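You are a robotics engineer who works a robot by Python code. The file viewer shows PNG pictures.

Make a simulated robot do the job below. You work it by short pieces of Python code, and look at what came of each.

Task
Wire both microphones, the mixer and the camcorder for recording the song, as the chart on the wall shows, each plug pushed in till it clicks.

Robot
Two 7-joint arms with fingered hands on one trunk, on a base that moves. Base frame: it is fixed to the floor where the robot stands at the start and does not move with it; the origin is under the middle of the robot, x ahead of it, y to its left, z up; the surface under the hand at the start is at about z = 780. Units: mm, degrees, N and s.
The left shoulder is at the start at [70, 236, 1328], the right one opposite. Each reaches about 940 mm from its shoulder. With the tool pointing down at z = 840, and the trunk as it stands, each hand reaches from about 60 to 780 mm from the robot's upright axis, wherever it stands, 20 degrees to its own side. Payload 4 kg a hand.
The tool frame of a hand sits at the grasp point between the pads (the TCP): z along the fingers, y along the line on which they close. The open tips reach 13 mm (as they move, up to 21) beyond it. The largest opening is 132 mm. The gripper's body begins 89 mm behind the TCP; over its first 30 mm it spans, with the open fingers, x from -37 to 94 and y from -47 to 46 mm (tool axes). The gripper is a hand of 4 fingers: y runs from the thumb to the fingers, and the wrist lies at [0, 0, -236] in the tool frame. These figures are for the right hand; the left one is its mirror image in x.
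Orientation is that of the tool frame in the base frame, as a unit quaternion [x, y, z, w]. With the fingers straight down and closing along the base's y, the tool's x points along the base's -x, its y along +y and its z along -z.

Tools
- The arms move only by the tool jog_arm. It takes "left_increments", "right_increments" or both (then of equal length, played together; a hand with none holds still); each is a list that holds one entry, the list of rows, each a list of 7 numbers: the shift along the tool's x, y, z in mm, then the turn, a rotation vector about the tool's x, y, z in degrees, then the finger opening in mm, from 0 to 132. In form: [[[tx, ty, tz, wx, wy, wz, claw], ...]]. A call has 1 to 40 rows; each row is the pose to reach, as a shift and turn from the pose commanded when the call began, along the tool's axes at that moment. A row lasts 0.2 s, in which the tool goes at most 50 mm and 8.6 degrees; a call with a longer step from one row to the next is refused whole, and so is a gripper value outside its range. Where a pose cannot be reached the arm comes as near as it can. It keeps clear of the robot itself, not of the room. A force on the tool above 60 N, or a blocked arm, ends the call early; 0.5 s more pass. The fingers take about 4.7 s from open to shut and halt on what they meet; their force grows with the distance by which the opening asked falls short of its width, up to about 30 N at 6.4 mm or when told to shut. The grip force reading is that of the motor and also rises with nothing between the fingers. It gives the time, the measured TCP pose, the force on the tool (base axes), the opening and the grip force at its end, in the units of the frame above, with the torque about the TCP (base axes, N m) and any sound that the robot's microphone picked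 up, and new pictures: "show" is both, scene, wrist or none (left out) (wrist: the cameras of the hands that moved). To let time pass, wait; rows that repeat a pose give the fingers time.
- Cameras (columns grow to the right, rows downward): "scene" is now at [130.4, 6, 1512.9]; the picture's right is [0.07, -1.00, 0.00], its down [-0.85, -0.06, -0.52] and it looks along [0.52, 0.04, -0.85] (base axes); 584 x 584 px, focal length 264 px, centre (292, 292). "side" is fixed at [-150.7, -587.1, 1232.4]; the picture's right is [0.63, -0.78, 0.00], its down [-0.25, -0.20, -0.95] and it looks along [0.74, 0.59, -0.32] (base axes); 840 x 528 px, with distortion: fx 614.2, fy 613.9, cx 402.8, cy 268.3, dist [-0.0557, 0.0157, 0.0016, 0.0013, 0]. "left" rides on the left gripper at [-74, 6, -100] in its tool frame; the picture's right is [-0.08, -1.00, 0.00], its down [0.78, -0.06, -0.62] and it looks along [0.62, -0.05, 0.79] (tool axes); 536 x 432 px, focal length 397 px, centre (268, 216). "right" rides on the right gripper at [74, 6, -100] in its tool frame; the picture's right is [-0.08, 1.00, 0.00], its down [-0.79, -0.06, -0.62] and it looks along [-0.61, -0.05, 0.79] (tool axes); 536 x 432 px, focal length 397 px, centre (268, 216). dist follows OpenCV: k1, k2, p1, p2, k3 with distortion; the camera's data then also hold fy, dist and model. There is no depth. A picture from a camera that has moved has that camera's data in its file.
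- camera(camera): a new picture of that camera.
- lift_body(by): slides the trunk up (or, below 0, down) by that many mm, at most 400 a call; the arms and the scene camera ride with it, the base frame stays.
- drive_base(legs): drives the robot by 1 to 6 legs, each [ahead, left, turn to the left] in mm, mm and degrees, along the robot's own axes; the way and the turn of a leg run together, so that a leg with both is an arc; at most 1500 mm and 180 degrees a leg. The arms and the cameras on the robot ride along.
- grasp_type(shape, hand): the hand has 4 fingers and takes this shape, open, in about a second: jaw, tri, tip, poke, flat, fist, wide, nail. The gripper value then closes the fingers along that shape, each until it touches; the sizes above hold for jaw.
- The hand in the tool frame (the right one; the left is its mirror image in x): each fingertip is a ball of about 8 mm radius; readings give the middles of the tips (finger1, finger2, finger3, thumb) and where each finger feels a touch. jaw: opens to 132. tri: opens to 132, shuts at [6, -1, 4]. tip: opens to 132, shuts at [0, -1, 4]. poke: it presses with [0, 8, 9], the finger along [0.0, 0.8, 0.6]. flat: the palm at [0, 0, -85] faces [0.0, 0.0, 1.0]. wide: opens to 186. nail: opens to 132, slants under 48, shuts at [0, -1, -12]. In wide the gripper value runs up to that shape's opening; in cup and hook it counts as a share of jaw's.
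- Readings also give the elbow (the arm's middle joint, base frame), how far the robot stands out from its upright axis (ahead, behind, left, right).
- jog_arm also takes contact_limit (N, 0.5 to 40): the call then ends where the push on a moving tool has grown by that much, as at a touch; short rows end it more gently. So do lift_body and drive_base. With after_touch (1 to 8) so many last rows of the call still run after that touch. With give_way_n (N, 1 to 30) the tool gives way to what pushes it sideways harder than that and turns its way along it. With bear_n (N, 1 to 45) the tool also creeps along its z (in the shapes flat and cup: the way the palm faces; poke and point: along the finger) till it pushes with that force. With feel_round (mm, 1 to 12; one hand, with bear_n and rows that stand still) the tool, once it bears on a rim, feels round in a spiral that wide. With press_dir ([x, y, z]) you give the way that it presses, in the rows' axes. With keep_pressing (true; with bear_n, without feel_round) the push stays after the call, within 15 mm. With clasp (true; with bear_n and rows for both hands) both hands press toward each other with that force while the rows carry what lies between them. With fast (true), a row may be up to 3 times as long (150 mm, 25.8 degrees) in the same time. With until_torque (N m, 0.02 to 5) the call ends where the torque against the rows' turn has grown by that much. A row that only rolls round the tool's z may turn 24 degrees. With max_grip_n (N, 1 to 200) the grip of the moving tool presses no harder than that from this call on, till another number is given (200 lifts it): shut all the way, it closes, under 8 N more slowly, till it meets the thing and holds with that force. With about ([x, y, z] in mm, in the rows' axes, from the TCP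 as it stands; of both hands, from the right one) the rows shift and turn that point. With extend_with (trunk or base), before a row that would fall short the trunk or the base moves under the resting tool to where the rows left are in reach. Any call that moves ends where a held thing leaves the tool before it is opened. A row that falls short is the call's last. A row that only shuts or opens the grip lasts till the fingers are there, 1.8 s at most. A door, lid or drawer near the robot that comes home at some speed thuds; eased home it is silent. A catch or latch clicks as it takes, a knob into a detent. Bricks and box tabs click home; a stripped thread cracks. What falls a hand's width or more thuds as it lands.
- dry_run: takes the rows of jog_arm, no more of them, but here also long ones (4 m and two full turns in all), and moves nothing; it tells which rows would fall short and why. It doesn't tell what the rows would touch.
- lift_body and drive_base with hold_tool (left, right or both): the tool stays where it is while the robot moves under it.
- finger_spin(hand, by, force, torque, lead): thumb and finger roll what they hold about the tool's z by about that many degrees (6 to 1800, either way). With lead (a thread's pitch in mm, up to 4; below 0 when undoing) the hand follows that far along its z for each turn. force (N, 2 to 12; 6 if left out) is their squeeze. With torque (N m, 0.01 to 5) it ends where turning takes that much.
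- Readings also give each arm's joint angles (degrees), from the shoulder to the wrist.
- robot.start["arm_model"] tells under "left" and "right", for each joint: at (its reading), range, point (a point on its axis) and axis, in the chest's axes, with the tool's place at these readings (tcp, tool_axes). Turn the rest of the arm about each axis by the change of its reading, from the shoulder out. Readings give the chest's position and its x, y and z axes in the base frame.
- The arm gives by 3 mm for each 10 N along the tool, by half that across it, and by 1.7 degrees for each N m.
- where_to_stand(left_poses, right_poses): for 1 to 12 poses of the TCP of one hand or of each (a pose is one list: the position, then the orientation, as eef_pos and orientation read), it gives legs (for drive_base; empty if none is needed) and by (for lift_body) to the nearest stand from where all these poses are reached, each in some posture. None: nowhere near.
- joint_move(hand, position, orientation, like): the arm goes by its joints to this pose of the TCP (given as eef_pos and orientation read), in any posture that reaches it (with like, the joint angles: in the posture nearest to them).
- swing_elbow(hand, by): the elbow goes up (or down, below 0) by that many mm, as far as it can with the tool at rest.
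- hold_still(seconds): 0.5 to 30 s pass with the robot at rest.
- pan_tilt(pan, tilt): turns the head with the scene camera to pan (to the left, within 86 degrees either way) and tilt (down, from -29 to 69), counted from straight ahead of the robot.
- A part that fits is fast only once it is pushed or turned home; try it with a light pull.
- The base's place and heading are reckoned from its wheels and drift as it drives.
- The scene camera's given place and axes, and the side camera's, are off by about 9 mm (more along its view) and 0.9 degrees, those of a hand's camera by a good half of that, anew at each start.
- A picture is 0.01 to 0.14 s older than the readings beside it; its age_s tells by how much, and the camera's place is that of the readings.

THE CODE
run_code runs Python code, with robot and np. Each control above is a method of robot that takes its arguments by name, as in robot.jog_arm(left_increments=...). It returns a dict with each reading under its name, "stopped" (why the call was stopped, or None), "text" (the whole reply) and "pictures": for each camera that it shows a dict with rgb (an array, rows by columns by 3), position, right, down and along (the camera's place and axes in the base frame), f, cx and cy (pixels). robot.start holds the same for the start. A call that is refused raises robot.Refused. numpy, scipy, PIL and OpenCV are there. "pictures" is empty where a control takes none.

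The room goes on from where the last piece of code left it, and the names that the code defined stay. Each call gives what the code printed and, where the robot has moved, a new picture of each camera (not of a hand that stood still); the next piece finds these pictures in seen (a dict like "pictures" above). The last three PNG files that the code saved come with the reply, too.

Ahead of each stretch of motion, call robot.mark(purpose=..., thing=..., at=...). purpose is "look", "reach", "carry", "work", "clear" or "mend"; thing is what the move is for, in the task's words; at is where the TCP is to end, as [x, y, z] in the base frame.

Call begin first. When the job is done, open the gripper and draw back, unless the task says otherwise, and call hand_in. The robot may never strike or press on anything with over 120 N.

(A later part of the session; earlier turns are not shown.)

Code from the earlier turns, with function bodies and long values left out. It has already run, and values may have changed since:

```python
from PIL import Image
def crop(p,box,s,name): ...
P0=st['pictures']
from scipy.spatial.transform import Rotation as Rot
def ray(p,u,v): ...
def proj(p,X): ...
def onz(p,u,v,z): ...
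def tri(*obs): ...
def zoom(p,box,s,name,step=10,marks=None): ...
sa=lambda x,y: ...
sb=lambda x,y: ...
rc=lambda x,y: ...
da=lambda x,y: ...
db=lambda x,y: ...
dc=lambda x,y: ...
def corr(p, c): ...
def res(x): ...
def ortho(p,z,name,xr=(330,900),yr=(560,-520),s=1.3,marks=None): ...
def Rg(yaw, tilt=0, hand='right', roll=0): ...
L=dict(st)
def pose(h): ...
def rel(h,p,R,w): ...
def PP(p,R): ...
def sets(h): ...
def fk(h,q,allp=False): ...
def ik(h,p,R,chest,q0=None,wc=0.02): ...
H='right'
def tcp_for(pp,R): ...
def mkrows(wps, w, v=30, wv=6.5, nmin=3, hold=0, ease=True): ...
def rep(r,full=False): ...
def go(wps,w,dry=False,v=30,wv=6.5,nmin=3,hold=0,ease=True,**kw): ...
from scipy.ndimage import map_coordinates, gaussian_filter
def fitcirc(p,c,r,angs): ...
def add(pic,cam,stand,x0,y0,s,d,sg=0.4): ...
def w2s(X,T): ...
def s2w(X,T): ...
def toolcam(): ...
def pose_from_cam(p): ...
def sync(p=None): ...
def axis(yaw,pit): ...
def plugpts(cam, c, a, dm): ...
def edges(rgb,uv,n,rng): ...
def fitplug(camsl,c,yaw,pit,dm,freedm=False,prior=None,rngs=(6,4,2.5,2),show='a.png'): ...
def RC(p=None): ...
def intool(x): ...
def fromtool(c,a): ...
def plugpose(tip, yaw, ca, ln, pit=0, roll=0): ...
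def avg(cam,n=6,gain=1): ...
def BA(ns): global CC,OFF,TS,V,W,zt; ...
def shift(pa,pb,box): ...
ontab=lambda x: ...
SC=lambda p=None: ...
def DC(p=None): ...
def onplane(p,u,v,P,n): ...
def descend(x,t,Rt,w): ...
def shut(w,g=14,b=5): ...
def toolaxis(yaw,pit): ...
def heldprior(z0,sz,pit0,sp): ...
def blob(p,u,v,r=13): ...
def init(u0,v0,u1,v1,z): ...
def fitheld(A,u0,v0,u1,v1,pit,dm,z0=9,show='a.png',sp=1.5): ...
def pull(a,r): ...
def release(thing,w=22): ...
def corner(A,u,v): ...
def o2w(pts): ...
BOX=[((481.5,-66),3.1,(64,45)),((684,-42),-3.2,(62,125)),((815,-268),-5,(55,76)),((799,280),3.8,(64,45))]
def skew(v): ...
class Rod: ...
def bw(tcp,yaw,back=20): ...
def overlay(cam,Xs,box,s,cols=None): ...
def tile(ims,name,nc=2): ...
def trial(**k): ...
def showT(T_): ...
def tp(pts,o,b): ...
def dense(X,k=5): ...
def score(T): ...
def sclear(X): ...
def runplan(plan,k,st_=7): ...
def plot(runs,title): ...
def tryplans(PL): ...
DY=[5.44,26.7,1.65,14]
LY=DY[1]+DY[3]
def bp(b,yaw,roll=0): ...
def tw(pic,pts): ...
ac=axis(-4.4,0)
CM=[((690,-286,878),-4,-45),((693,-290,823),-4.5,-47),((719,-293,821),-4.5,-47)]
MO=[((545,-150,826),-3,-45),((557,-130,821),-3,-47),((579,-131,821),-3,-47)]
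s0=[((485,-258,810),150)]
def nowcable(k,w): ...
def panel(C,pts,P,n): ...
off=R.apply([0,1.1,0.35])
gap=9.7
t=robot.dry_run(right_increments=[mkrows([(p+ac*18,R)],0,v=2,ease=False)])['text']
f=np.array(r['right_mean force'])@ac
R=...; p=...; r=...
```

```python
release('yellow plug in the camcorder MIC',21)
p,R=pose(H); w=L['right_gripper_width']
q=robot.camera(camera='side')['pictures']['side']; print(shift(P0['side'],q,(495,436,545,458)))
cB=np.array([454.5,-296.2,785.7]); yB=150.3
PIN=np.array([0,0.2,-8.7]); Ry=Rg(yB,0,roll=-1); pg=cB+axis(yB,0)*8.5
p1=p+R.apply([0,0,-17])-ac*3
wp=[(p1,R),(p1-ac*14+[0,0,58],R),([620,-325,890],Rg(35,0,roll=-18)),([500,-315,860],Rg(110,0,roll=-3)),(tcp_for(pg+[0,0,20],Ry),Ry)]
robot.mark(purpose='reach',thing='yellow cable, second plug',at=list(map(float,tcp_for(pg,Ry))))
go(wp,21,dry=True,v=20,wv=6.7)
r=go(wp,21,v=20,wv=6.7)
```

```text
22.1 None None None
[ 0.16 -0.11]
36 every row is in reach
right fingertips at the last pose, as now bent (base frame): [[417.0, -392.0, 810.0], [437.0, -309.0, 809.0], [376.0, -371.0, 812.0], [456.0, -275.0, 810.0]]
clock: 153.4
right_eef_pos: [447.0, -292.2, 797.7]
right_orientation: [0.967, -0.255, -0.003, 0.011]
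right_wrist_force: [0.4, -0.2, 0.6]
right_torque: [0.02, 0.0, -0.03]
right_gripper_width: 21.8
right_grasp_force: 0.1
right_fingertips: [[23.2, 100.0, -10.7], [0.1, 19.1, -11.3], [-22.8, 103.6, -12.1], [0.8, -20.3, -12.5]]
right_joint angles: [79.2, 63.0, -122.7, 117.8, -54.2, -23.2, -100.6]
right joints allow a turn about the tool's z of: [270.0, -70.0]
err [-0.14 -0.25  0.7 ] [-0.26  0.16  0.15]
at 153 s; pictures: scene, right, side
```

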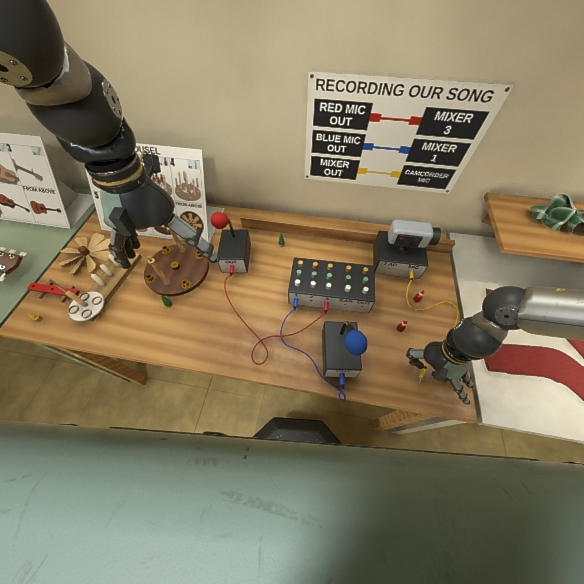

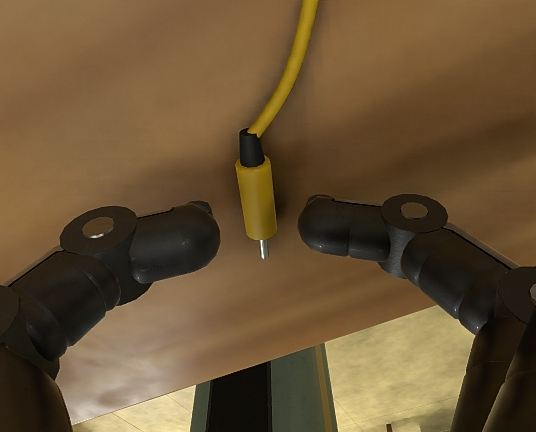

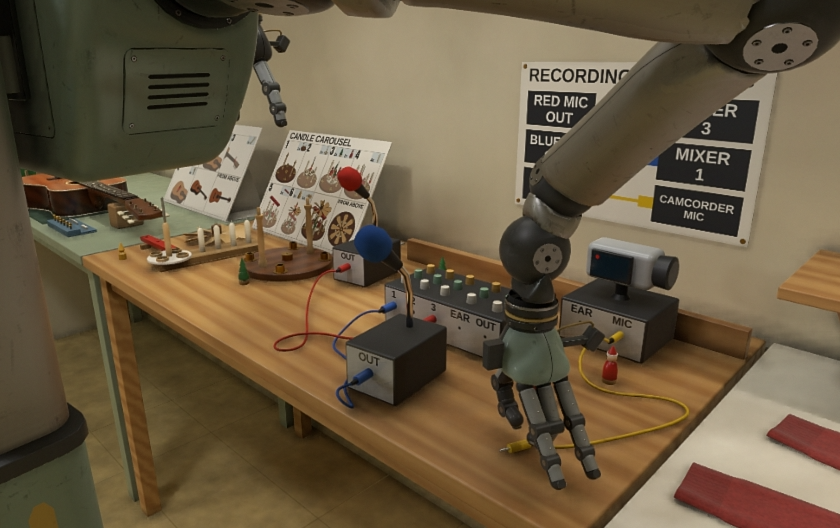

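```python
P35=dict(seen); sync()
c,y0=init(253,165,266,259,785.7)
x=fitplug([RC(avg('right',5,1.3))],c,y0,0,DY,False,prior=ontab,rngs=(3,2,1.5,1.5)); intool(x)
assert np.linalg.norm(x[:3]-c)<3
Ry=Rg(x[3],0,roll=-1.5)
r=descend(x,8.5,Ry,22.5)
if r['stopped'] and r['right_eef_pos'][2]<779.5:
    r=shut(22.5,g=12,b=4); p,R=pose(H)
    if r['right_grasp_force']>8:
        robot.mark(purpose='carry',thing='yellow plug to the mixer OUT',at=[578,-122,815])
        r=go([(p+[0,0,26],R)],0,v=8)
```

```text
settled [ 447.75 -292.95  797.92] vs [447.0, -292.2, 797.7] [ 0.18 -0.1  -0.15]
fit [ 454.71 -296.19  785.32  151.01   -0.04    5.44   26.7     1.65   14.  ] median res px 0.10702225065653415
tool: rear [ 7.65 -0.88 12.59] at x=0 [ 0.   -0.78 12.59] t 7.65 yaw 0.7 pitch 0.06 tip [-33.04  -0.38  12.63]
clock: 155.7
right_eef_pos: [445.0, -293.2, 777.5]
right_orientation: [0.968, -0.251, -0.002, 0.014]
right_wrist_force: [-0.7, 0.1, 1.1]
right_torque: [0.04, -0.01, -0.02]
right_gripper_width: 22.1
right_grasp_force: 0.0
right_fingertips: [[23.2, 100.0, -10.7], [0.1, 19.1, -11.3], [-22.8, 103.6, -12.1], [0.0, -21.3, -13.1]]
right_touch: [-, -, -, [0.8, -20.8, -3.1]]
right_joint angles: [76.4, 61.3, -123.1, 115.1, -51.5, -24.3, -102.4]
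right joints allow a turn about the tool's z of: [280.0, -70.0]
stopped in row 9 (right hand): the force on the tool changed by as much as was asked; the commanded pose now lies on the row's line, as far along as the tool got
err [-2.26 -1.1   5.89] [-0.18 -0.1  -0.08]
clock: 158.0
right_eef_pos: [443.7, -294.2, 777.6]
right_orientation: [0.968, -0.251, -0.003, 0.02]
right_wrist_force: [-0.8, -0.7, 5.1]
right_mean force: [-0.09, -0.27, 3.54]
right_torque: [-0.43, 0.23, -0.02]
right_gripper_width: 5.1
right_grasp_force: 11.6
right_fingertips: [[23.3, 93.6, -4.9], [0.1, 7.7, -12.7], [-22.7, 93.8, -4.8], [0.4, -14.2, -12.7]]
right_touch: [[22.7, 93.8, 1.2], [-0.1, 3.3, -10.1], [-22.5, 93.7, 1.5], [-0.7, -7.0, -9.4]]
right_joint angles: [76.5, 60.6, -123.1, 114.8, -52.6, -24.3, -101.6]
right joints allow a turn about the tool's z of: [280.0, -70.0]
clock: 159.2
right_eef_pos: [447.0, -292.5, 801.5]
right_orientation: [0.968, -0.251, -0.002, 0.014]
right_wrist_force: [-1.9, 1.0, 0.0]
right_torque: [0.01, 0.05, -0.01]
right_gripper_width: 5.1
right_grasp_force: 12.6
right_fingertips: [[23.8, 77.0, 4.8], [0.1, 7.7, -12.7], [-23.5, 81.3, 2.8], [0.4, -14.2, -12.7]]
right_touch: [-, [-0.3, 2.8, -10.0], -, [-0.1, -7.5, -10.3]]
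right_joint angles: [79.1, 63.2, -121.9, 118.5, -55.6, -23.6, -100.4]
right joints allow a turn about the tool's z of: [270.0, -70.0]
err [ 3.3  1.7 -2.1] [ 0.64 -0.28  0.  ]
at 159 s; pictures: scene, right, side, a.png
```

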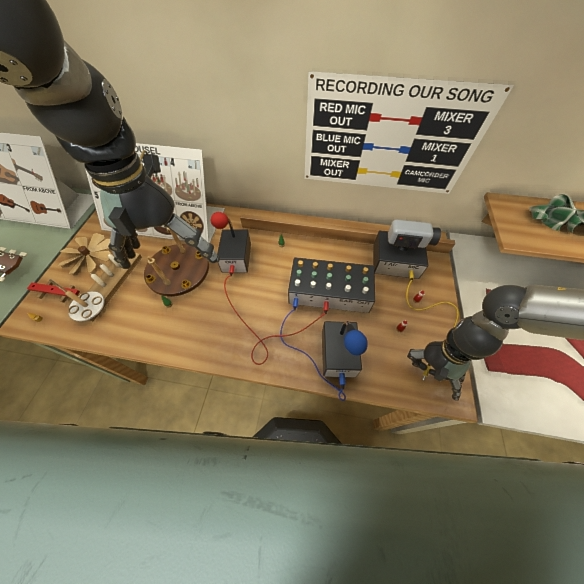

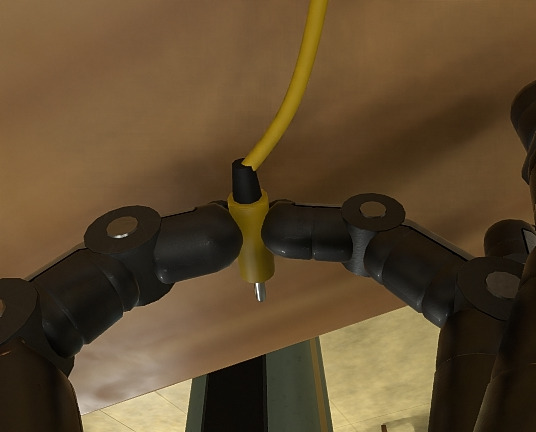

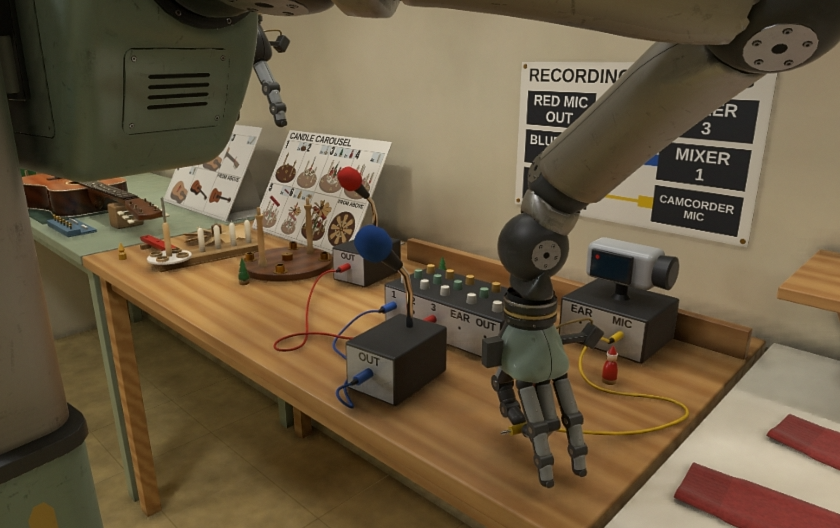

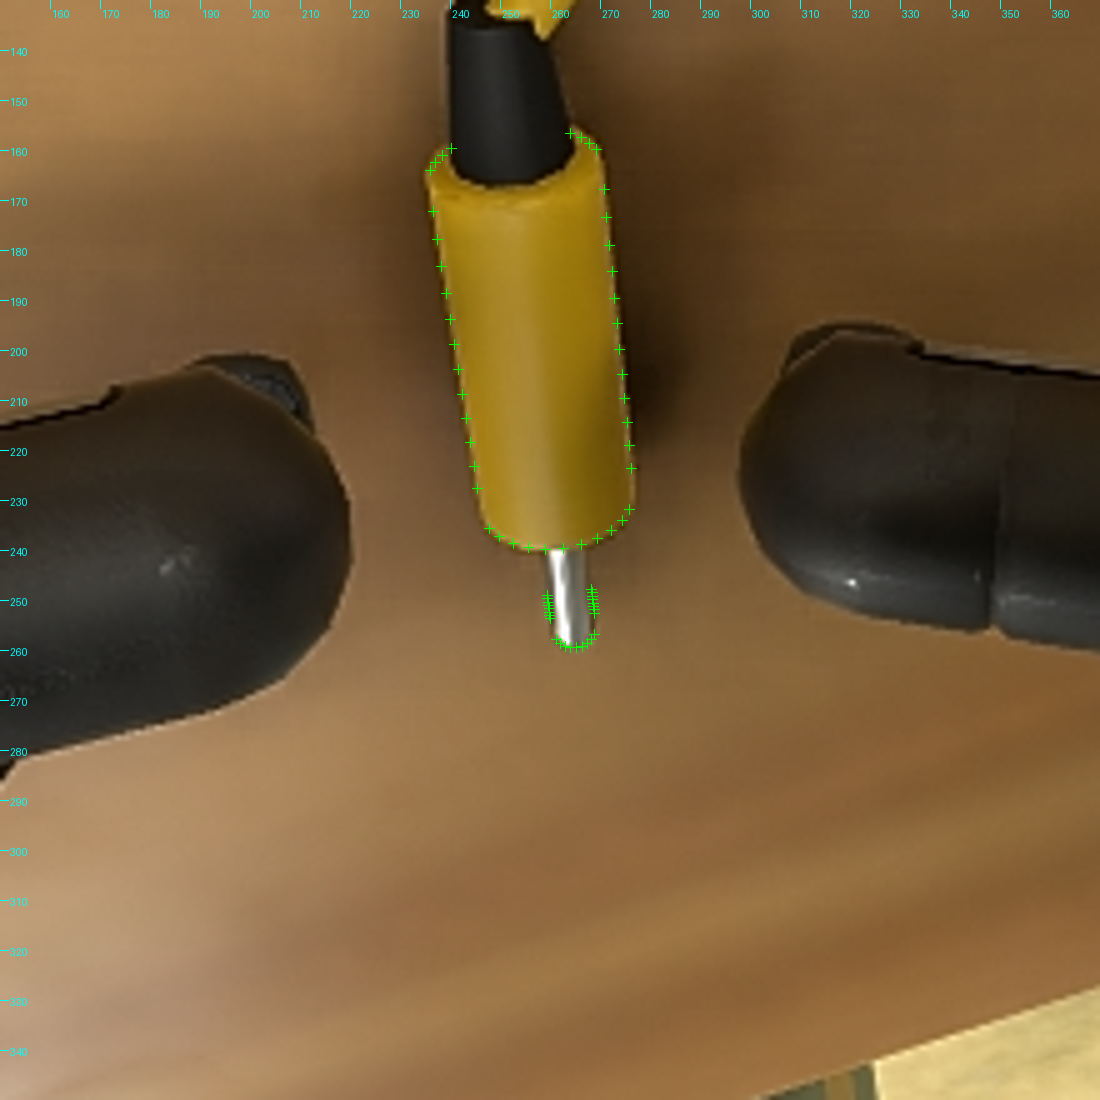

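```python
P36=dict(seen); sync(); A36=avg('right',8,1.4)
x,ca=fitheld(A36,248,198,262,301,0,DY,z0=-8.6,sp=1.0,show=None)
ym=-2.9; am=axis(ym,0); lm=axis(ym+90,0); h=V['MOUT']
way=[((440,-290,828),105,0),((445,-240,850),40,-15),((495,-185,850),3,-40),((535,-150,834),-3,-47)]
wp=[bp(*c) for c in way]+[plugpose(h-am*8,ym,ca,LY,roll=-48)]
def seg(a,b,r,n=4): return [(tuple(np.array(a,float)+(np.array(b)-np.array(a))*t),r) for t in np.linspace(0,1,n)]
parts=seg((0,-14,-12.5),(0,-32,-20),11)+seg((0,-32,-20),(0,-52,-44),13)+seg((0,-52,-44),(0,-28,-88),13)+seg((0,8,-12),(0,30,-18),9)+seg((0,30,-18),(0,50,-44),10)+seg((23,77,5),(23,28,-88),9,8)+seg((-23,79,4),(-23,28,-88),9,8)+[((a,b,-103),17) for a in(-23,23) for b in(-30,0,30)]+[((78,6,-103),22),((-47,0,-112),13),((-47,0,-126),13),((0,0,-150),33),((0,0,-190),33),((0,0,-236),42),((18,-2,-8.5),4),((-30,-1,-8.5),2)]
PA=np.array([a for a,b in parts]);PR=np.array([b for a,b in parts])
def dseg(X,a,b):
    a=np.array(a,float);d=np.array(b)-a; t=np.clip((X-a)@d/(d@d),0,1); return np.linalg.norm(X-a-t[:,None]*d,axis=1)
def dbox(X,b):
    cen,yw_,hs=b; Q=np.array([axis(yw_,0),axis(yw_+90,0),[0,0,1]]); q=np.abs((X-[cen[0]-1,cen[1]+2.5,780])@Q.T)-[hs[0],hs[1],75]; return np.linalg.norm(np.maximum(q,0),axis=1)+np.minimum(q.max(1),0)
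def clr(wp):
    p0,R0=pose(H); o=[]
    for row in mkrows(wp,0,v=12,wv=5):
        X=p0+R0.apply(row[:3])+(R0*Rot.from_rotvec(row[3:6],degrees=True)).apply(PA)
        o.append([(d-PR).min() for d in(dseg(X,[571,-247,780],[571,-247,829])-10,dbox(X,BOX[0]),dbox(X,BOX[1]),dseg(X,[511,-62,855],[503,-63,941])-5,dseg(X,[503,-63,941],[432,-67,1004])-10,np.linalg.norm(X-V['blueball'],axis=1)-24,dseg(X,V['M3'],V['M3']-am*38)-7)])
    return np.array(o)
o=clr(wp); print('S1, blue box, mixer, neck, handle, ball, red plug',o.min(0),o.argmin(0),len(o)); print(clr([wp[-1],plugpose(h+am*16,ym,ca,LY,roll=-48)])[-1])
go(wp,0,dry=True,v=22,wv=6.3)
tryplans({'a':[(0,s0+[((502,-312,872),102),((592,-320,890),31,-15),((663,-299,884),4,-35)]+CM),(1,way+MO[1:])]})
```

```text
settled [ 446.08 -292.68  802.29] vs [447.0, -292.5, 801.5] [ 0.02 -0.06 -0.14]
fit [ 454.45 -295.39  810.43  151.15   -0.2     5.44   26.7     1.65   14.  ] median res px 0.11800850424448313
tool: rear [ 8.66 -1.5  -8.15] at x=0 [ 0.   -1.45 -8.15] t 8.66 yaw 0.36 pitch -0.02 tip [-32.04  -1.25  -8.16]
S1, blue box, mixer, neck, handle, ball, red plug [ 17.05  10.66   7.86  18.39  44.92 101.62  50.55] [40 46 48 40 38 35 48] 49
[ 18.54  30.21 -16.14  56.92  84.16 142.73  49.34]
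37 every row is in reach
right fingertips at the last pose, as now bent (base frame): [[554.0, -64.0, 871.0], [574.0, -124.0, 830.0], [600.0, -65.0, 874.0], [573.0, -140.0, 814.0]]
a
    [28. 18.] [52. 27.] [62. 27.]
    [29. 18.] [52. 26.] [64. 26.]
    [42. 18.] [53. 23.] [53. 24.]
    [51. 18.] [45. 21.] [45. 28.]
    [41. 18.] [29. 31.] [29. 32.]
at 159 s; pictures: scene, side, a.png
```

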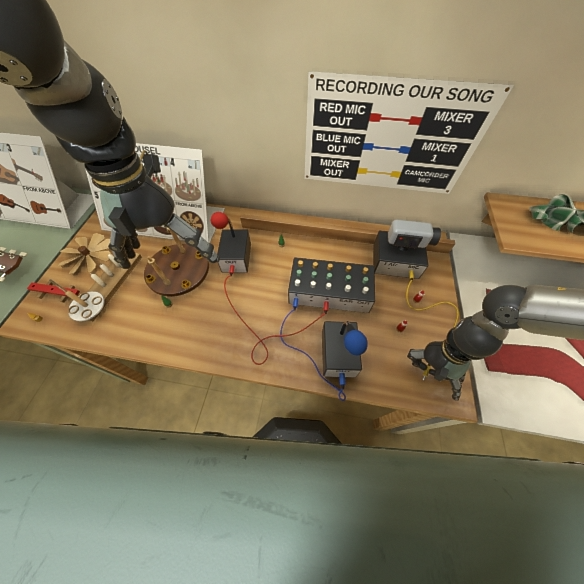

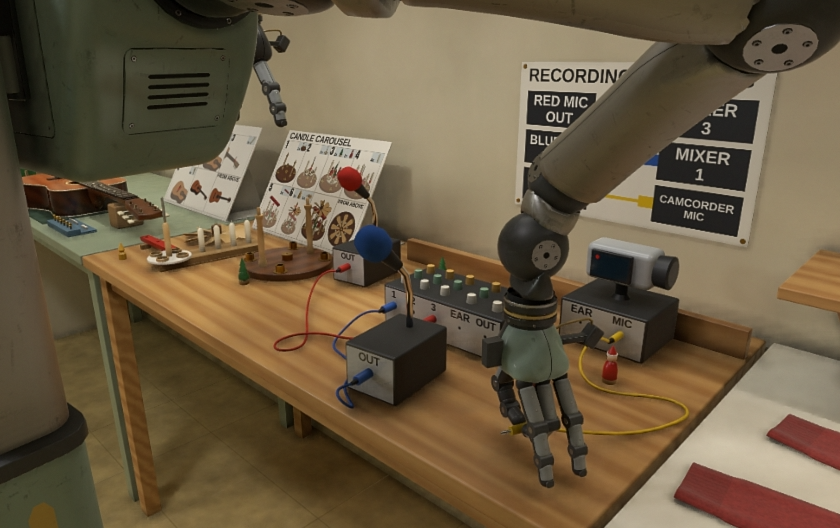

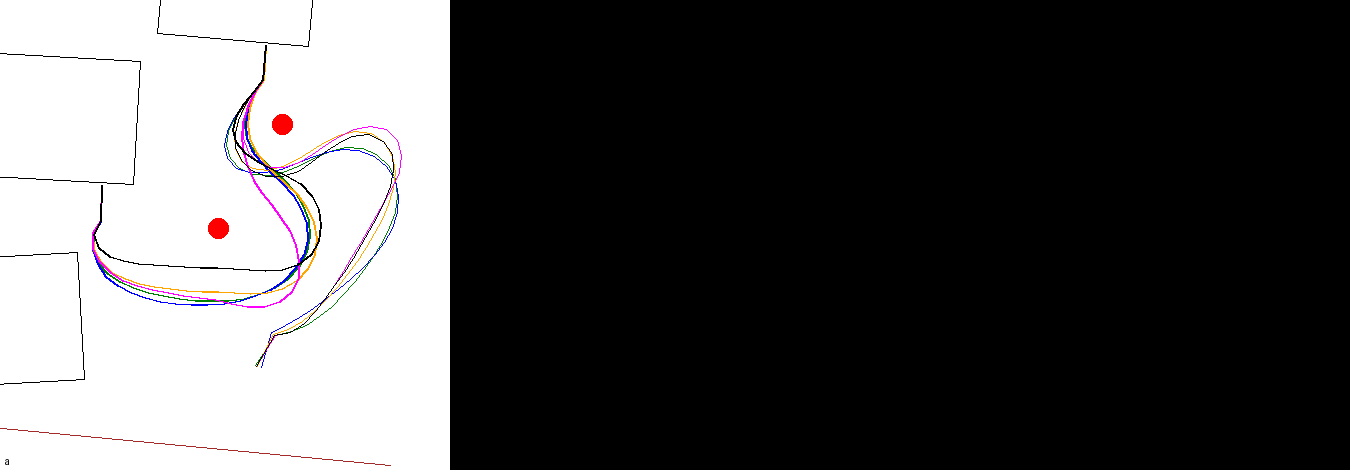

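```python
r=go(wp[:3],0,v=22,wv=6.3)
```

```text
clock: 165.8
right_eef_pos: [512.1, -175.9, 844.2]
right_orientation: [-0.024, 0.939, 0.343, -0.014]
right_wrist_force: [0.2, -0.2, -0.2]
right_torque: [0.0, 0.02, -0.01]
right_gripper_width: 5.0
right_grasp_force: 11.8
right_fingertips: [[23.8, 77.0, 4.8], [-0.4, 9.2, -10.4], [-23.4, 77.9, 3.4], [0.4, -14.2, -12.7]]
right_touch: [-, [-0.5, 3.2, -9.9], -, [0.4, -7.1, -10.1]]
right_joint angles: [63.3, 66.8, -100.3, 104.8, -37.9, 16.5, 31.0]
right joints allow a turn about the tool's z of: [140.0, -210.0]
err [-1.21 -1.22 -0.49] [0.13 0.33 0.4 ]
at 166 s; pictures: scene, right, side
```

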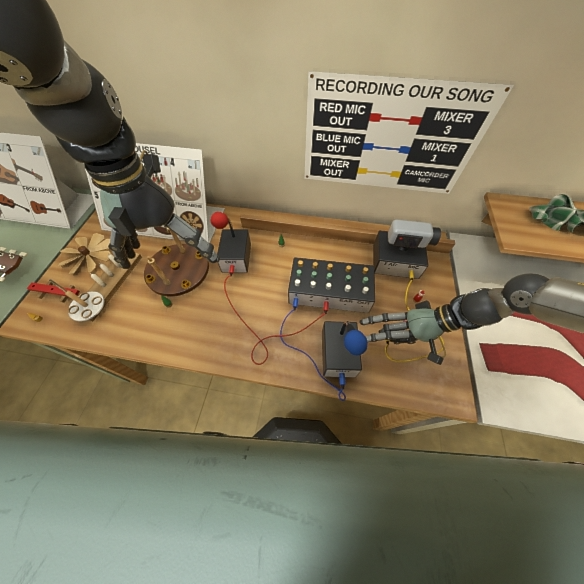

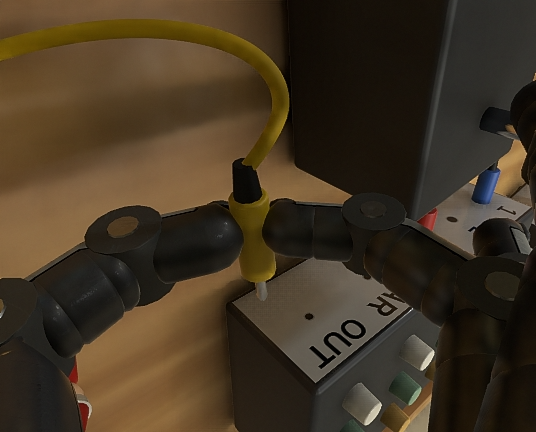

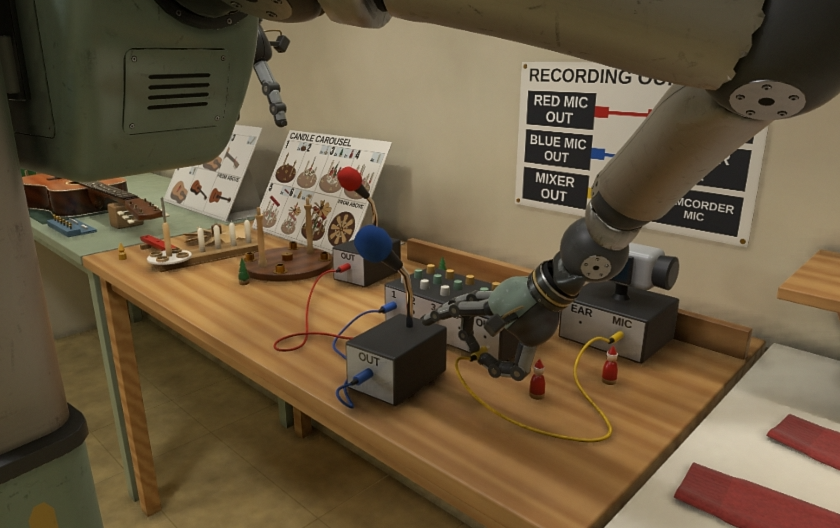

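```python
P37=dict(seen); sync(); A37=avg('right',8,1.6); C=RC(A37)
b=blob(A37,309.5,316.5,8); h=onplane(C,*b[:2],V['MOUT'],am); print(b,h,V['MOUT'])
assert np.linalg.norm(h-V['MOUT'])<4
wp=[bp((535,-150,835),-3,-47),plugpose(h-am*8,ym,ca,LY,roll=-48)]
print(clr(wp).min(0))
r=go(wp,0,v=11,wv=4)
```

```text
settled [ 512.3  -175.95  843.51] vs [512.1, -175.9, 844.2] [-0.01 -0.15 -0.07]
(np.float64(309.1455176356453), np.float64(316.6008994238865), np.float64(8.362540842908462)) [ 616.02 -130.04  821.94] [ 616.02 -129.89  821.13]
[ 17.33  11.41   7.86  18.28  45.52 102.82  51.28]
clock: 168.4
right_eef_pos: [575.1, -119.5, 815.9]
right_orientation: [0.028, 0.914, 0.406, 0.008]
right_wrist_force: [-0.2, -0.9, 0.1]
right_torque: [-0.02, 0.01, -0.02]
right_gripper_width: 5.0
right_grasp_force: 11.9
right_fingertips: [[23.8, 77.0, 4.8], [-0.4, 9.2, -10.4], [-23.4, 77.9, 3.4], [0.4, -14.2, -12.7]]
right_touch: [-, [0.0, 2.2, -10.2], -, [-0.2, -6.9, -10.0]]
right_joint angles: [58.6, 55.8, -99.0, 91.9, -27.2, 21.5, 36.7]
right joints allow a turn about the tool's z of: [150.0, -230.0]
err [-1.29  1.5  -1.66] [-0.1   0.19 -0.18]
at 168 s; pictures: scene, right, side
```

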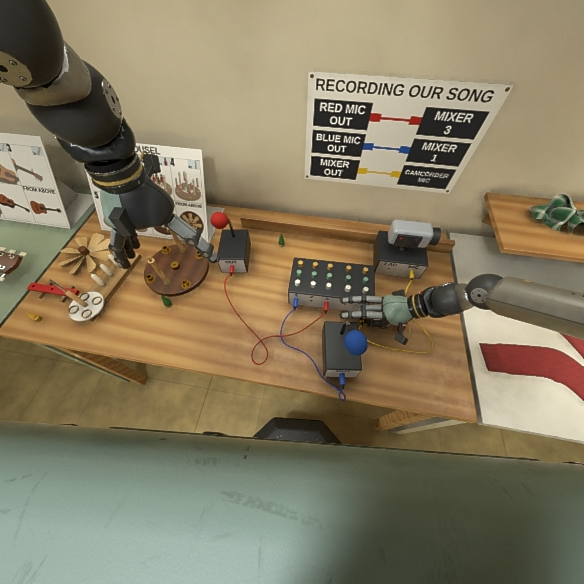

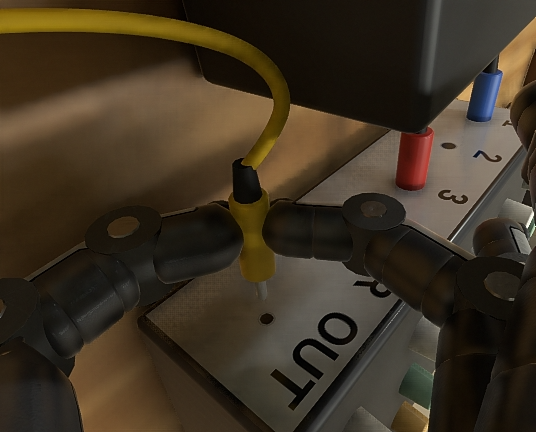

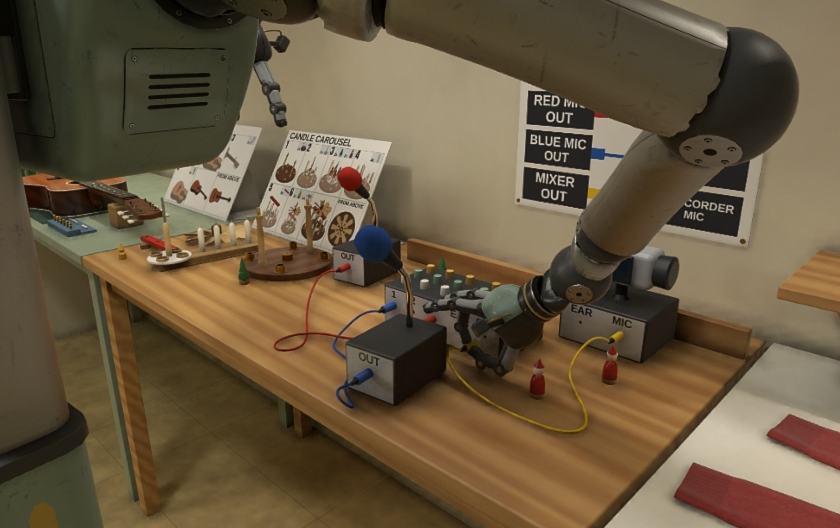

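```python
P38=dict(seen); sync(); A=A38=avg('right',10,1.8); C=RC(A)
x=fitplug([C],*fromtool(*ca),DY,False,prior=heldprior(-8.4,.7,0,.7),rngs=(2,1.5),show='b.png'); ca=intool(x)
bm=blob(A,267,319,10); b2=blob(A,449,146,11); print(bm,b2,np.linalg.norm(V['M2']-V['MOUT']))
p,R=pose(H); tip=p+R.apply(ca[0]+ca[1]*LY)
h1=onz(C,*bm[:2],821.15); h2=onz(C,*b2[:2],821.15); d=h2-h1; print(h1,np.linalg.norm(d),np.degrees(np.arctan2(-d[0],d[1])))
h0=onplane(C,*bm[:2],V['MOUT'],am)
def edgez(ls,z):
    X=np.array([h0+lm*l+[0,0,z] for l in ls]); uv=proj(C,X); n=proj(C,X+[0,0,np.sign(z)])-uv; n/=np.linalg.norm(n,axis=1)[:,None]; g=A['rgb'].astype(float).mean(2); o=[]
    for a,b in zip(uv,n):
        t=np.arange(-6,5,0.1); s=map_coordinates(g,[a[1]+t*b[1]-.5,a[0]+t*b[0]-.5],order=1); m=(s[:20].mean()+s.min())/2; e=a+b*t[np.argmax(s<m)]; o.append(onplane(C,*e,h0,am)[2]-h0[2])
    return np.array(o)
zt_=edgez([-15,0,15,30],30.6); zb_=edgez([-22,-15,-8],-35.2); print(zt_,zb_)
pp=panel(C,[bm[:2],b2[:2]],h0,am); print(pp)
for s in(65.8/(zt_.mean()-zb_.mean()),150/pp[1,0]): h=C['position']+(h0-C['position'])*s; print(s,(h-tip)@am,R.inv().apply(h-tip-am*((h-tip)@am)))
h=C['position']+(h1-C['position'])*150/np.linalg.norm(d); print((h-tip)@am,R.inv().apply(h-tip-am*((h-tip)@am)))
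```

```text
settled [ 575.41 -121.    815.28] vs [575.1, -119.5, 815.9] [0.02 0.02 0.02]
fit [ 565.96 -127.54  819.94   -2.48   -0.3     5.44   26.7     1.65   14.  ] median res px 0.10472796788619224
tool: rear [ 9.09 -1.33 -8.32] at x=0 [ 0.   -1.23 -8.24] t 9.09 yaw 0.67 pitch 0.47 tip [-31.6   -0.86  -7.98]
(np.float64(266.6649468210653), np.float64(318.9632142258418), np.float64(13.403940524789038)) (np.float64(448.5806177946237), np.float64(145.95219623030675), np.float64(14.864313358179423)) 150.00544666833113
[ 615.35 -130.62  821.15] 148.91218509925392 -3.153545895698623
[30.57 30.69 30.63 30.7 ] [-35.3  -35.25 -35.35]
[[  0.     0.  ]
 [148.54   0.39]]
0.9977888059553999 9.170485860035715 [ 0.01  0.43 -1.29]
1.0098361342130528 10.507417020878103 [ 0.    0.31 -0.25]
9.586508729617304 [ 0.    0.4  -0.97]
at 168 s; pictures: b.png
```

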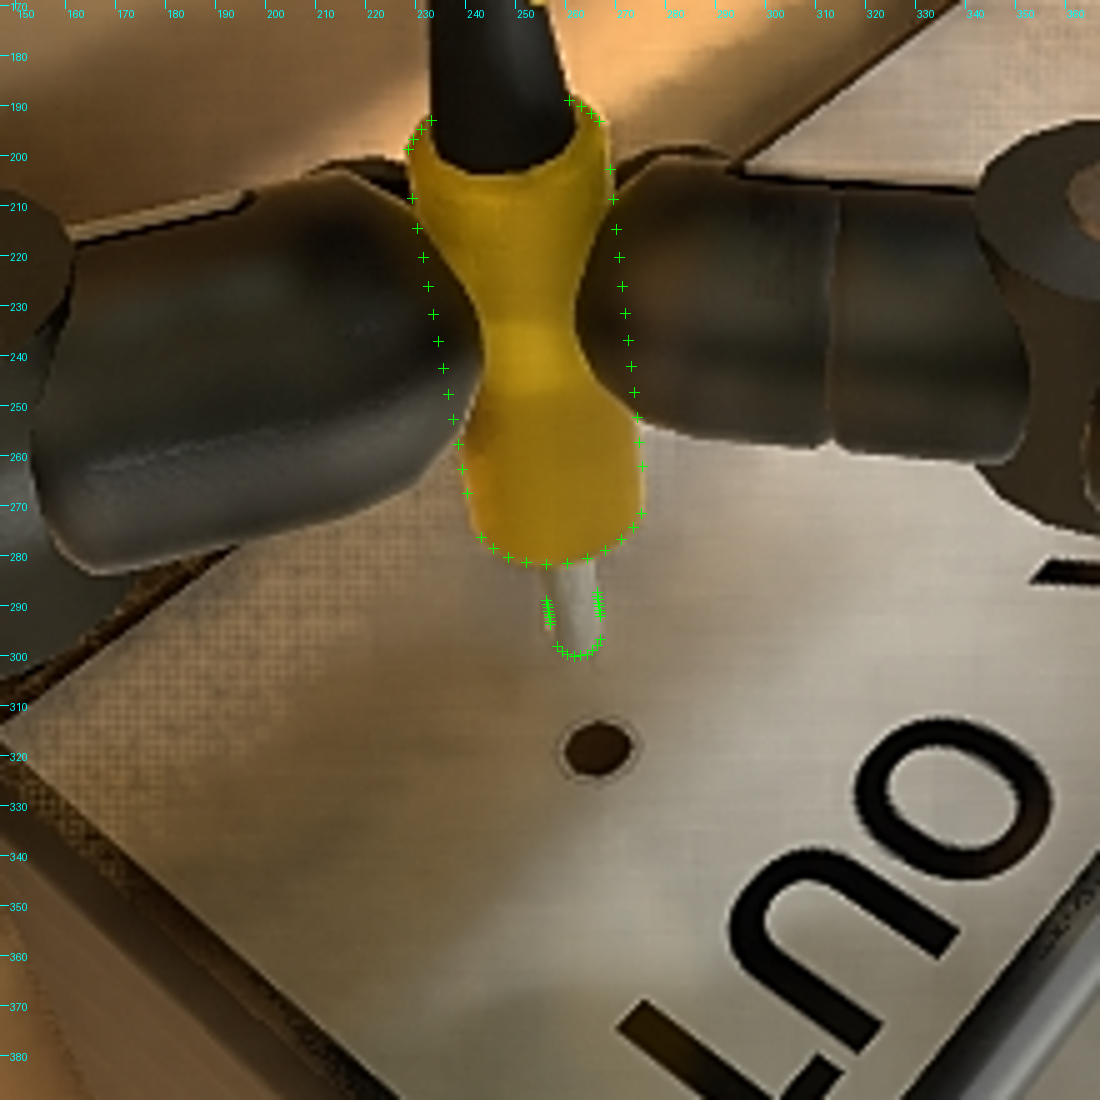

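```python
off=R.apply([0,0.4,-0.8]); gap=9.6
robot.mark(purpose='work',thing='push the yellow plug into the mixer OUT',at=list(map(float,p+off+am*(gap+14))))
r=go([(p+off+am*4,R),(p+off+am*(gap+4),R)],0,v=1.6,ease=False,contact_limit=2.5)
zoom(avg('right',8,1.9),(225,255,305,325),12,'a.png')
```

```text
clock: 170.6
right_eef_pos: [588.1, -121.4, 818.3]
right_orientation: [0.028, 0.914, 0.406, 0.008]
right_wrist_force: [-1.9, -0.6, 0.0]
right_torque: [0.01, -0.01, 0.02]
right_gripper_width: 5.0
right_grasp_force: 12.3
right_fingertips: [[23.8, 77.0, 4.8], [-0.4, 9.2, -10.4], [-23.4, 77.9, 3.4], [0.4, -14.2, -12.7]]
right_touch: [-, [-0.3, 3.0, -10.0], -, [0.1, -7.4, -10.0]]
right_joint angles: [59.4, 54.5, -98.6, 89.6, -28.2, 22.7, 36.8]
right joints allow a turn about the tool's z of: [150.0, -230.0]
err [-0.88  0.62  2.19] [-0.02 -0.02 -0.02]
at 171 s; pictures: scene, right, side, a.png
```

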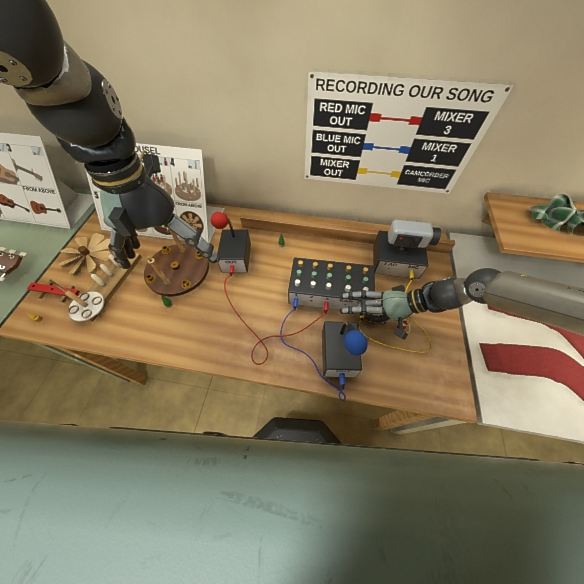

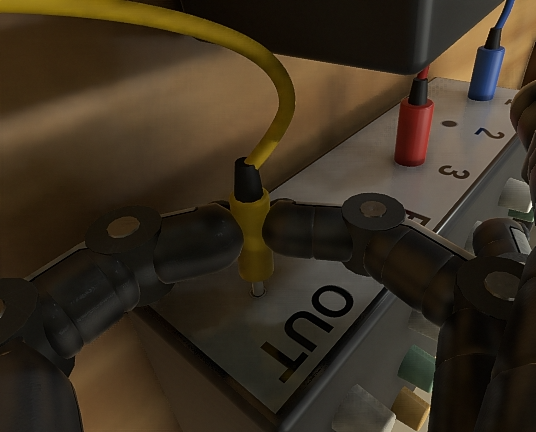

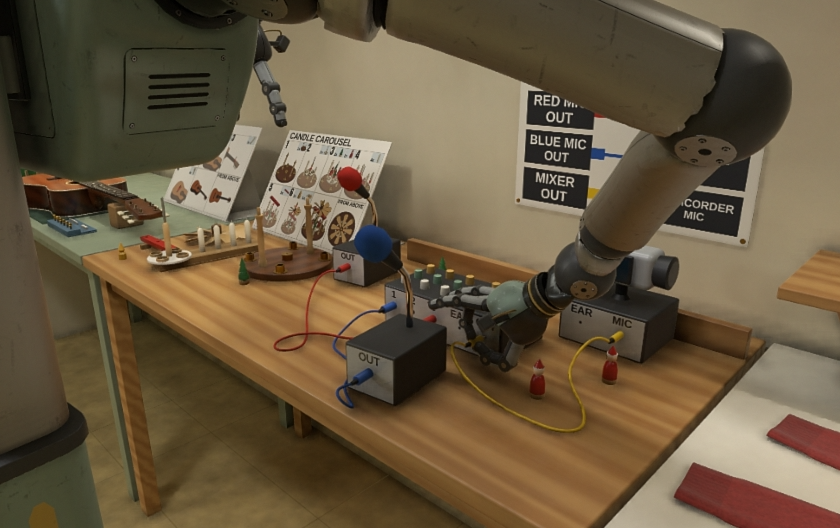

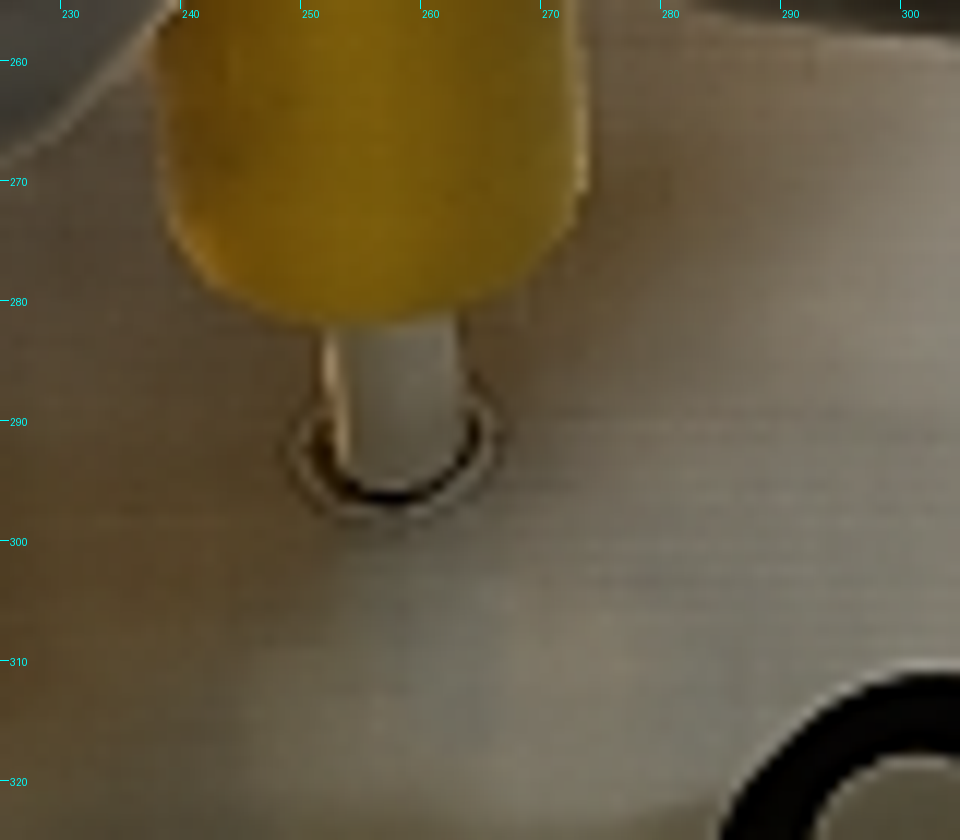

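```python
sync(); p,R=pose(H); off=R.apply([0,-0.8,0])
r=go([(p+off+am*2,R),(p+off+am*16,R)],0,v=1.7,ease=False,contact_limit=16,max_grip_n=17)
if 'snap' in r['text']:
    f=-np.array(r['right_wrist_force'])@am; p,R=pose(H)
    r=go([(p-am*(2.8+0.48*f),R)],0,v=2.5,ease=False,hold=2)
zoom(avg('right',6,1.9),(190,140,350,320),5,'a.png')
```

```text
settled [ 588.8  -120.53  819.75] vs [588.1, -121.4, 818.3] [-0.05 -0.02  0.06]
clock: 173.0
right_eef_pos: [599.9, -120.3, 818.0]
right_orientation: [0.027, 0.913, 0.406, 0.006]
right_wrist_force: [-10.9, -1.8, 1.1]
right_torque: [-0.01, -0.09, -0.07]
right_gripper_width: 3.5
right_grasp_force: 16.9
right_fingertips: [[23.8, 77.0, 4.8], [0.2, 8.9, -10.7], [-23.4, 77.9, 3.4], [0.4, -12.9, -11.8]]
right_touch: [-, [0.0, 3.0, -10.4], -, [0.1, -6.9, -10.0]]
right_joint angles: [59.8, 52.9, -98.4, 86.5, -29.1, 24.4, 36.4]
right joints allow a turn about the tool's z of: [150.0, -230.0]
heard: snap
err [-4.85  1.58 -1.16] [0.1  0.18 0.14]
clock: 174.2
right_eef_pos: [599.6, -122.2, 817.5]
right_orientation: [0.026, 0.914, 0.406, 0.009]
right_wrist_force: [3.4, -1.1, -0.8]
right_mean force: [2.38, -0.64, -0.72]
right_torque: [0.0, 0.03, -0.01]
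right_gripper_width: 3.2
right_grasp_force: 16.9
right_fingertips: [[23.8, 77.0, 4.8], [0.2, 8.9, -10.7], [-23.4, 77.9, 3.4], [0.4, -12.9, -11.8]]
right_touch: [-, [0.1, 2.3, -9.5], -, [0.4, -6.9, -10.0]]
right_joint angles: [59.5, 53.7, -98.1, 87.8, -28.7, 23.7, 36.3]
right joints allow a turn about the tool's z of: [150.0, -230.0]
err [ 7.67 -2.3  -0.5 ] [-0.06 -0.36 -0.03]
at 174 s; pictures: scene, right, side, a.png
```

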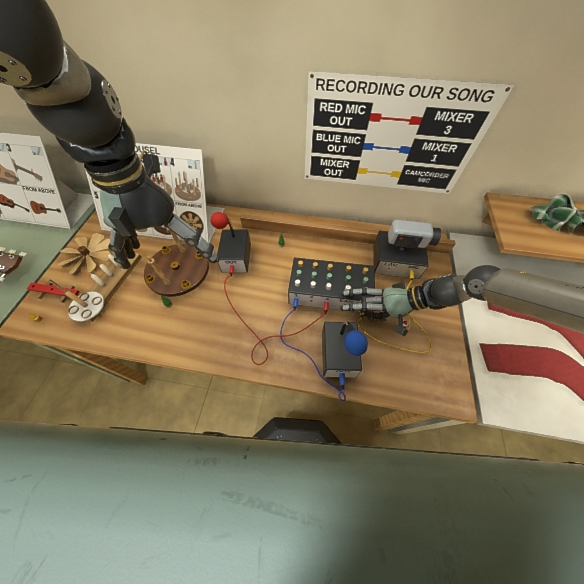

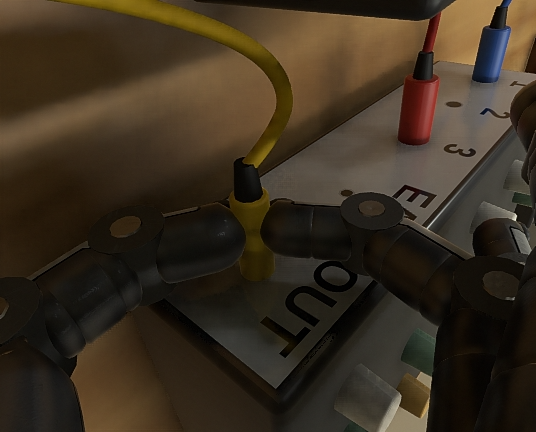

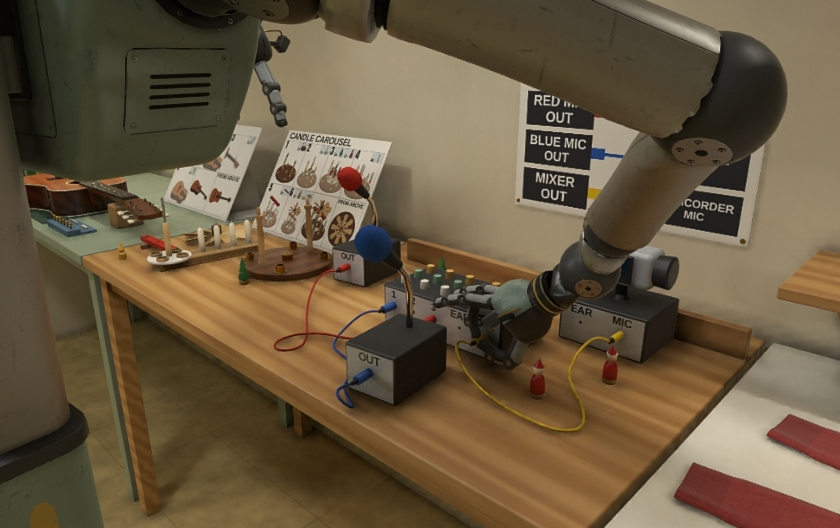

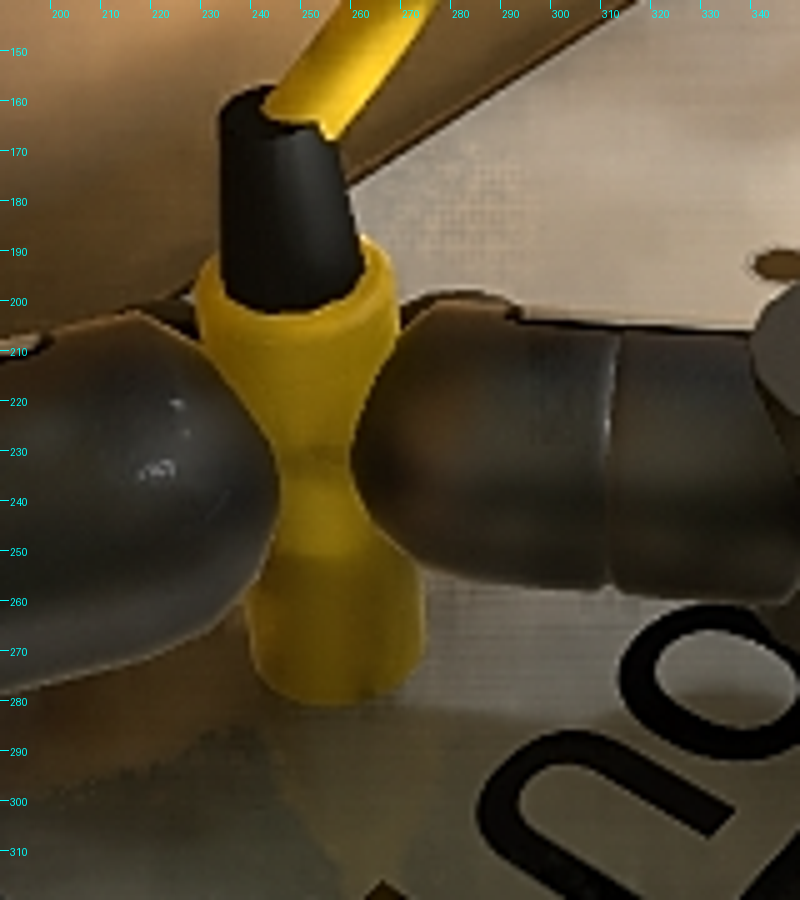

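```python
sync(); release('yellow plug in the mixer OUT',21)
p,R=pose(H); p1=p+R.apply([0,0,-16])-am*2
pe=np.array([520,-260,1090.])
robot.mark(purpose='clear',thing='hand clear of the wired set',at=list(pe))
wp=[(p1,R),(p1-am*6+[0,-4,60],R),(pe,Rg(0,0))]
print(clr(wp).min(0))
rows=mkrows(wp,21,v=20,wv=4); n=len(rows)
for i,row in enumerate(rows): row[6]=float(21+111*np.clip((i-6)/(n-7),0,1))
r=robot.jog_arm(right_increments=[rows]); rep(r)
```

```text
settled [ 598.73 -121.88  818.93] vs [599.6, -122.2, 817.5] [ 0.   -0.06 -0.04]
21.8 None None None
[ 18.74  29.91 -15.4   55.51  50.51  86.31  51.42]
clock: 180.8
right_eef_pos: [520.1, -259.3, 1090.3]
right_orientation: [-0.001, 1.0, 0.001, 0.0]
right_wrist_force: [-0.2, 0.0, 0.1]
right_torque: [0.03, -0.04, -0.01]
right_gripper_width: 83.4
right_grasp_force: 0.0
right_fingertips: [[22.5, 102.7, -12.0], [-0.5, 49.1, 5.0], [-23.2, 102.6, -12.2], [0.2, -50.0, 3.6]]
right_joint angles: [124.5, 59.9, -116.2, 128.4, -83.0, 15.7, 66.1]
right joints allow a turn about the tool's z of: [100.0, -240.0]
at 181 s; pictures: scene, right, side
```

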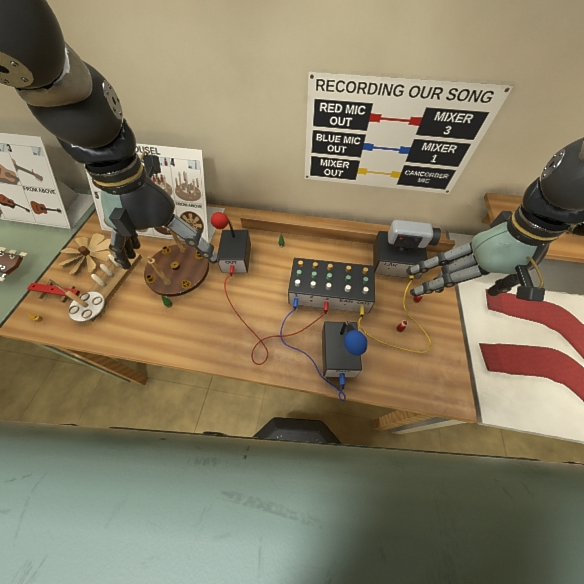

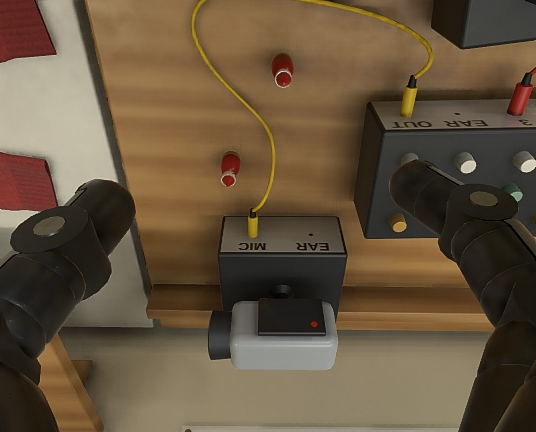

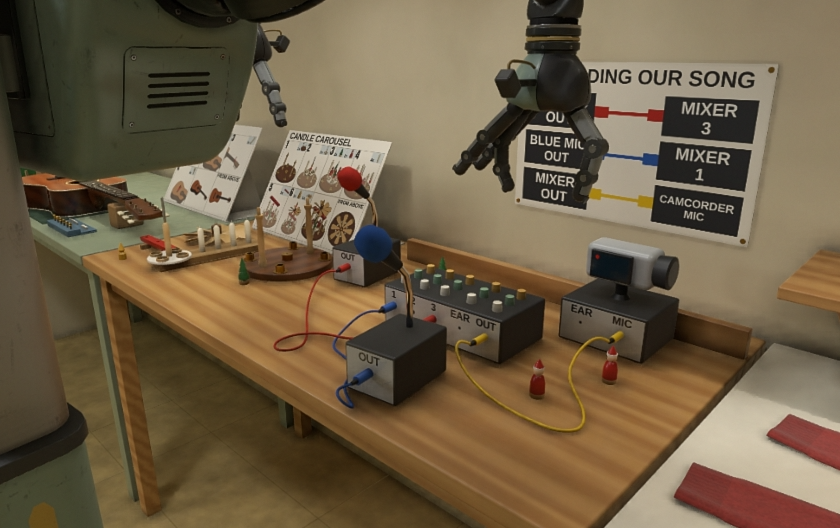

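```python
E=avg('side',8,1.0)
zoom(avg('side',8,1.25),(260,230,700,450),3.2,'a.png',20)
a=P0['side']['rgb'].astype(float); b=E['rgb'].astype(float); b*=np.median(a[300:500,450:800])/np.median(b[300:500,450:800])
Image.fromarray(np.clip(np.abs(a-b)*3,0,255).astype(np.uint8)).resize((1260,792)).save('b.png')
zoom(avg('scene',6,1.0),(130,200,480,420),4,'c.png',20)
```

```text
at 181 s; pictures: a.png, b.png, c.png
```

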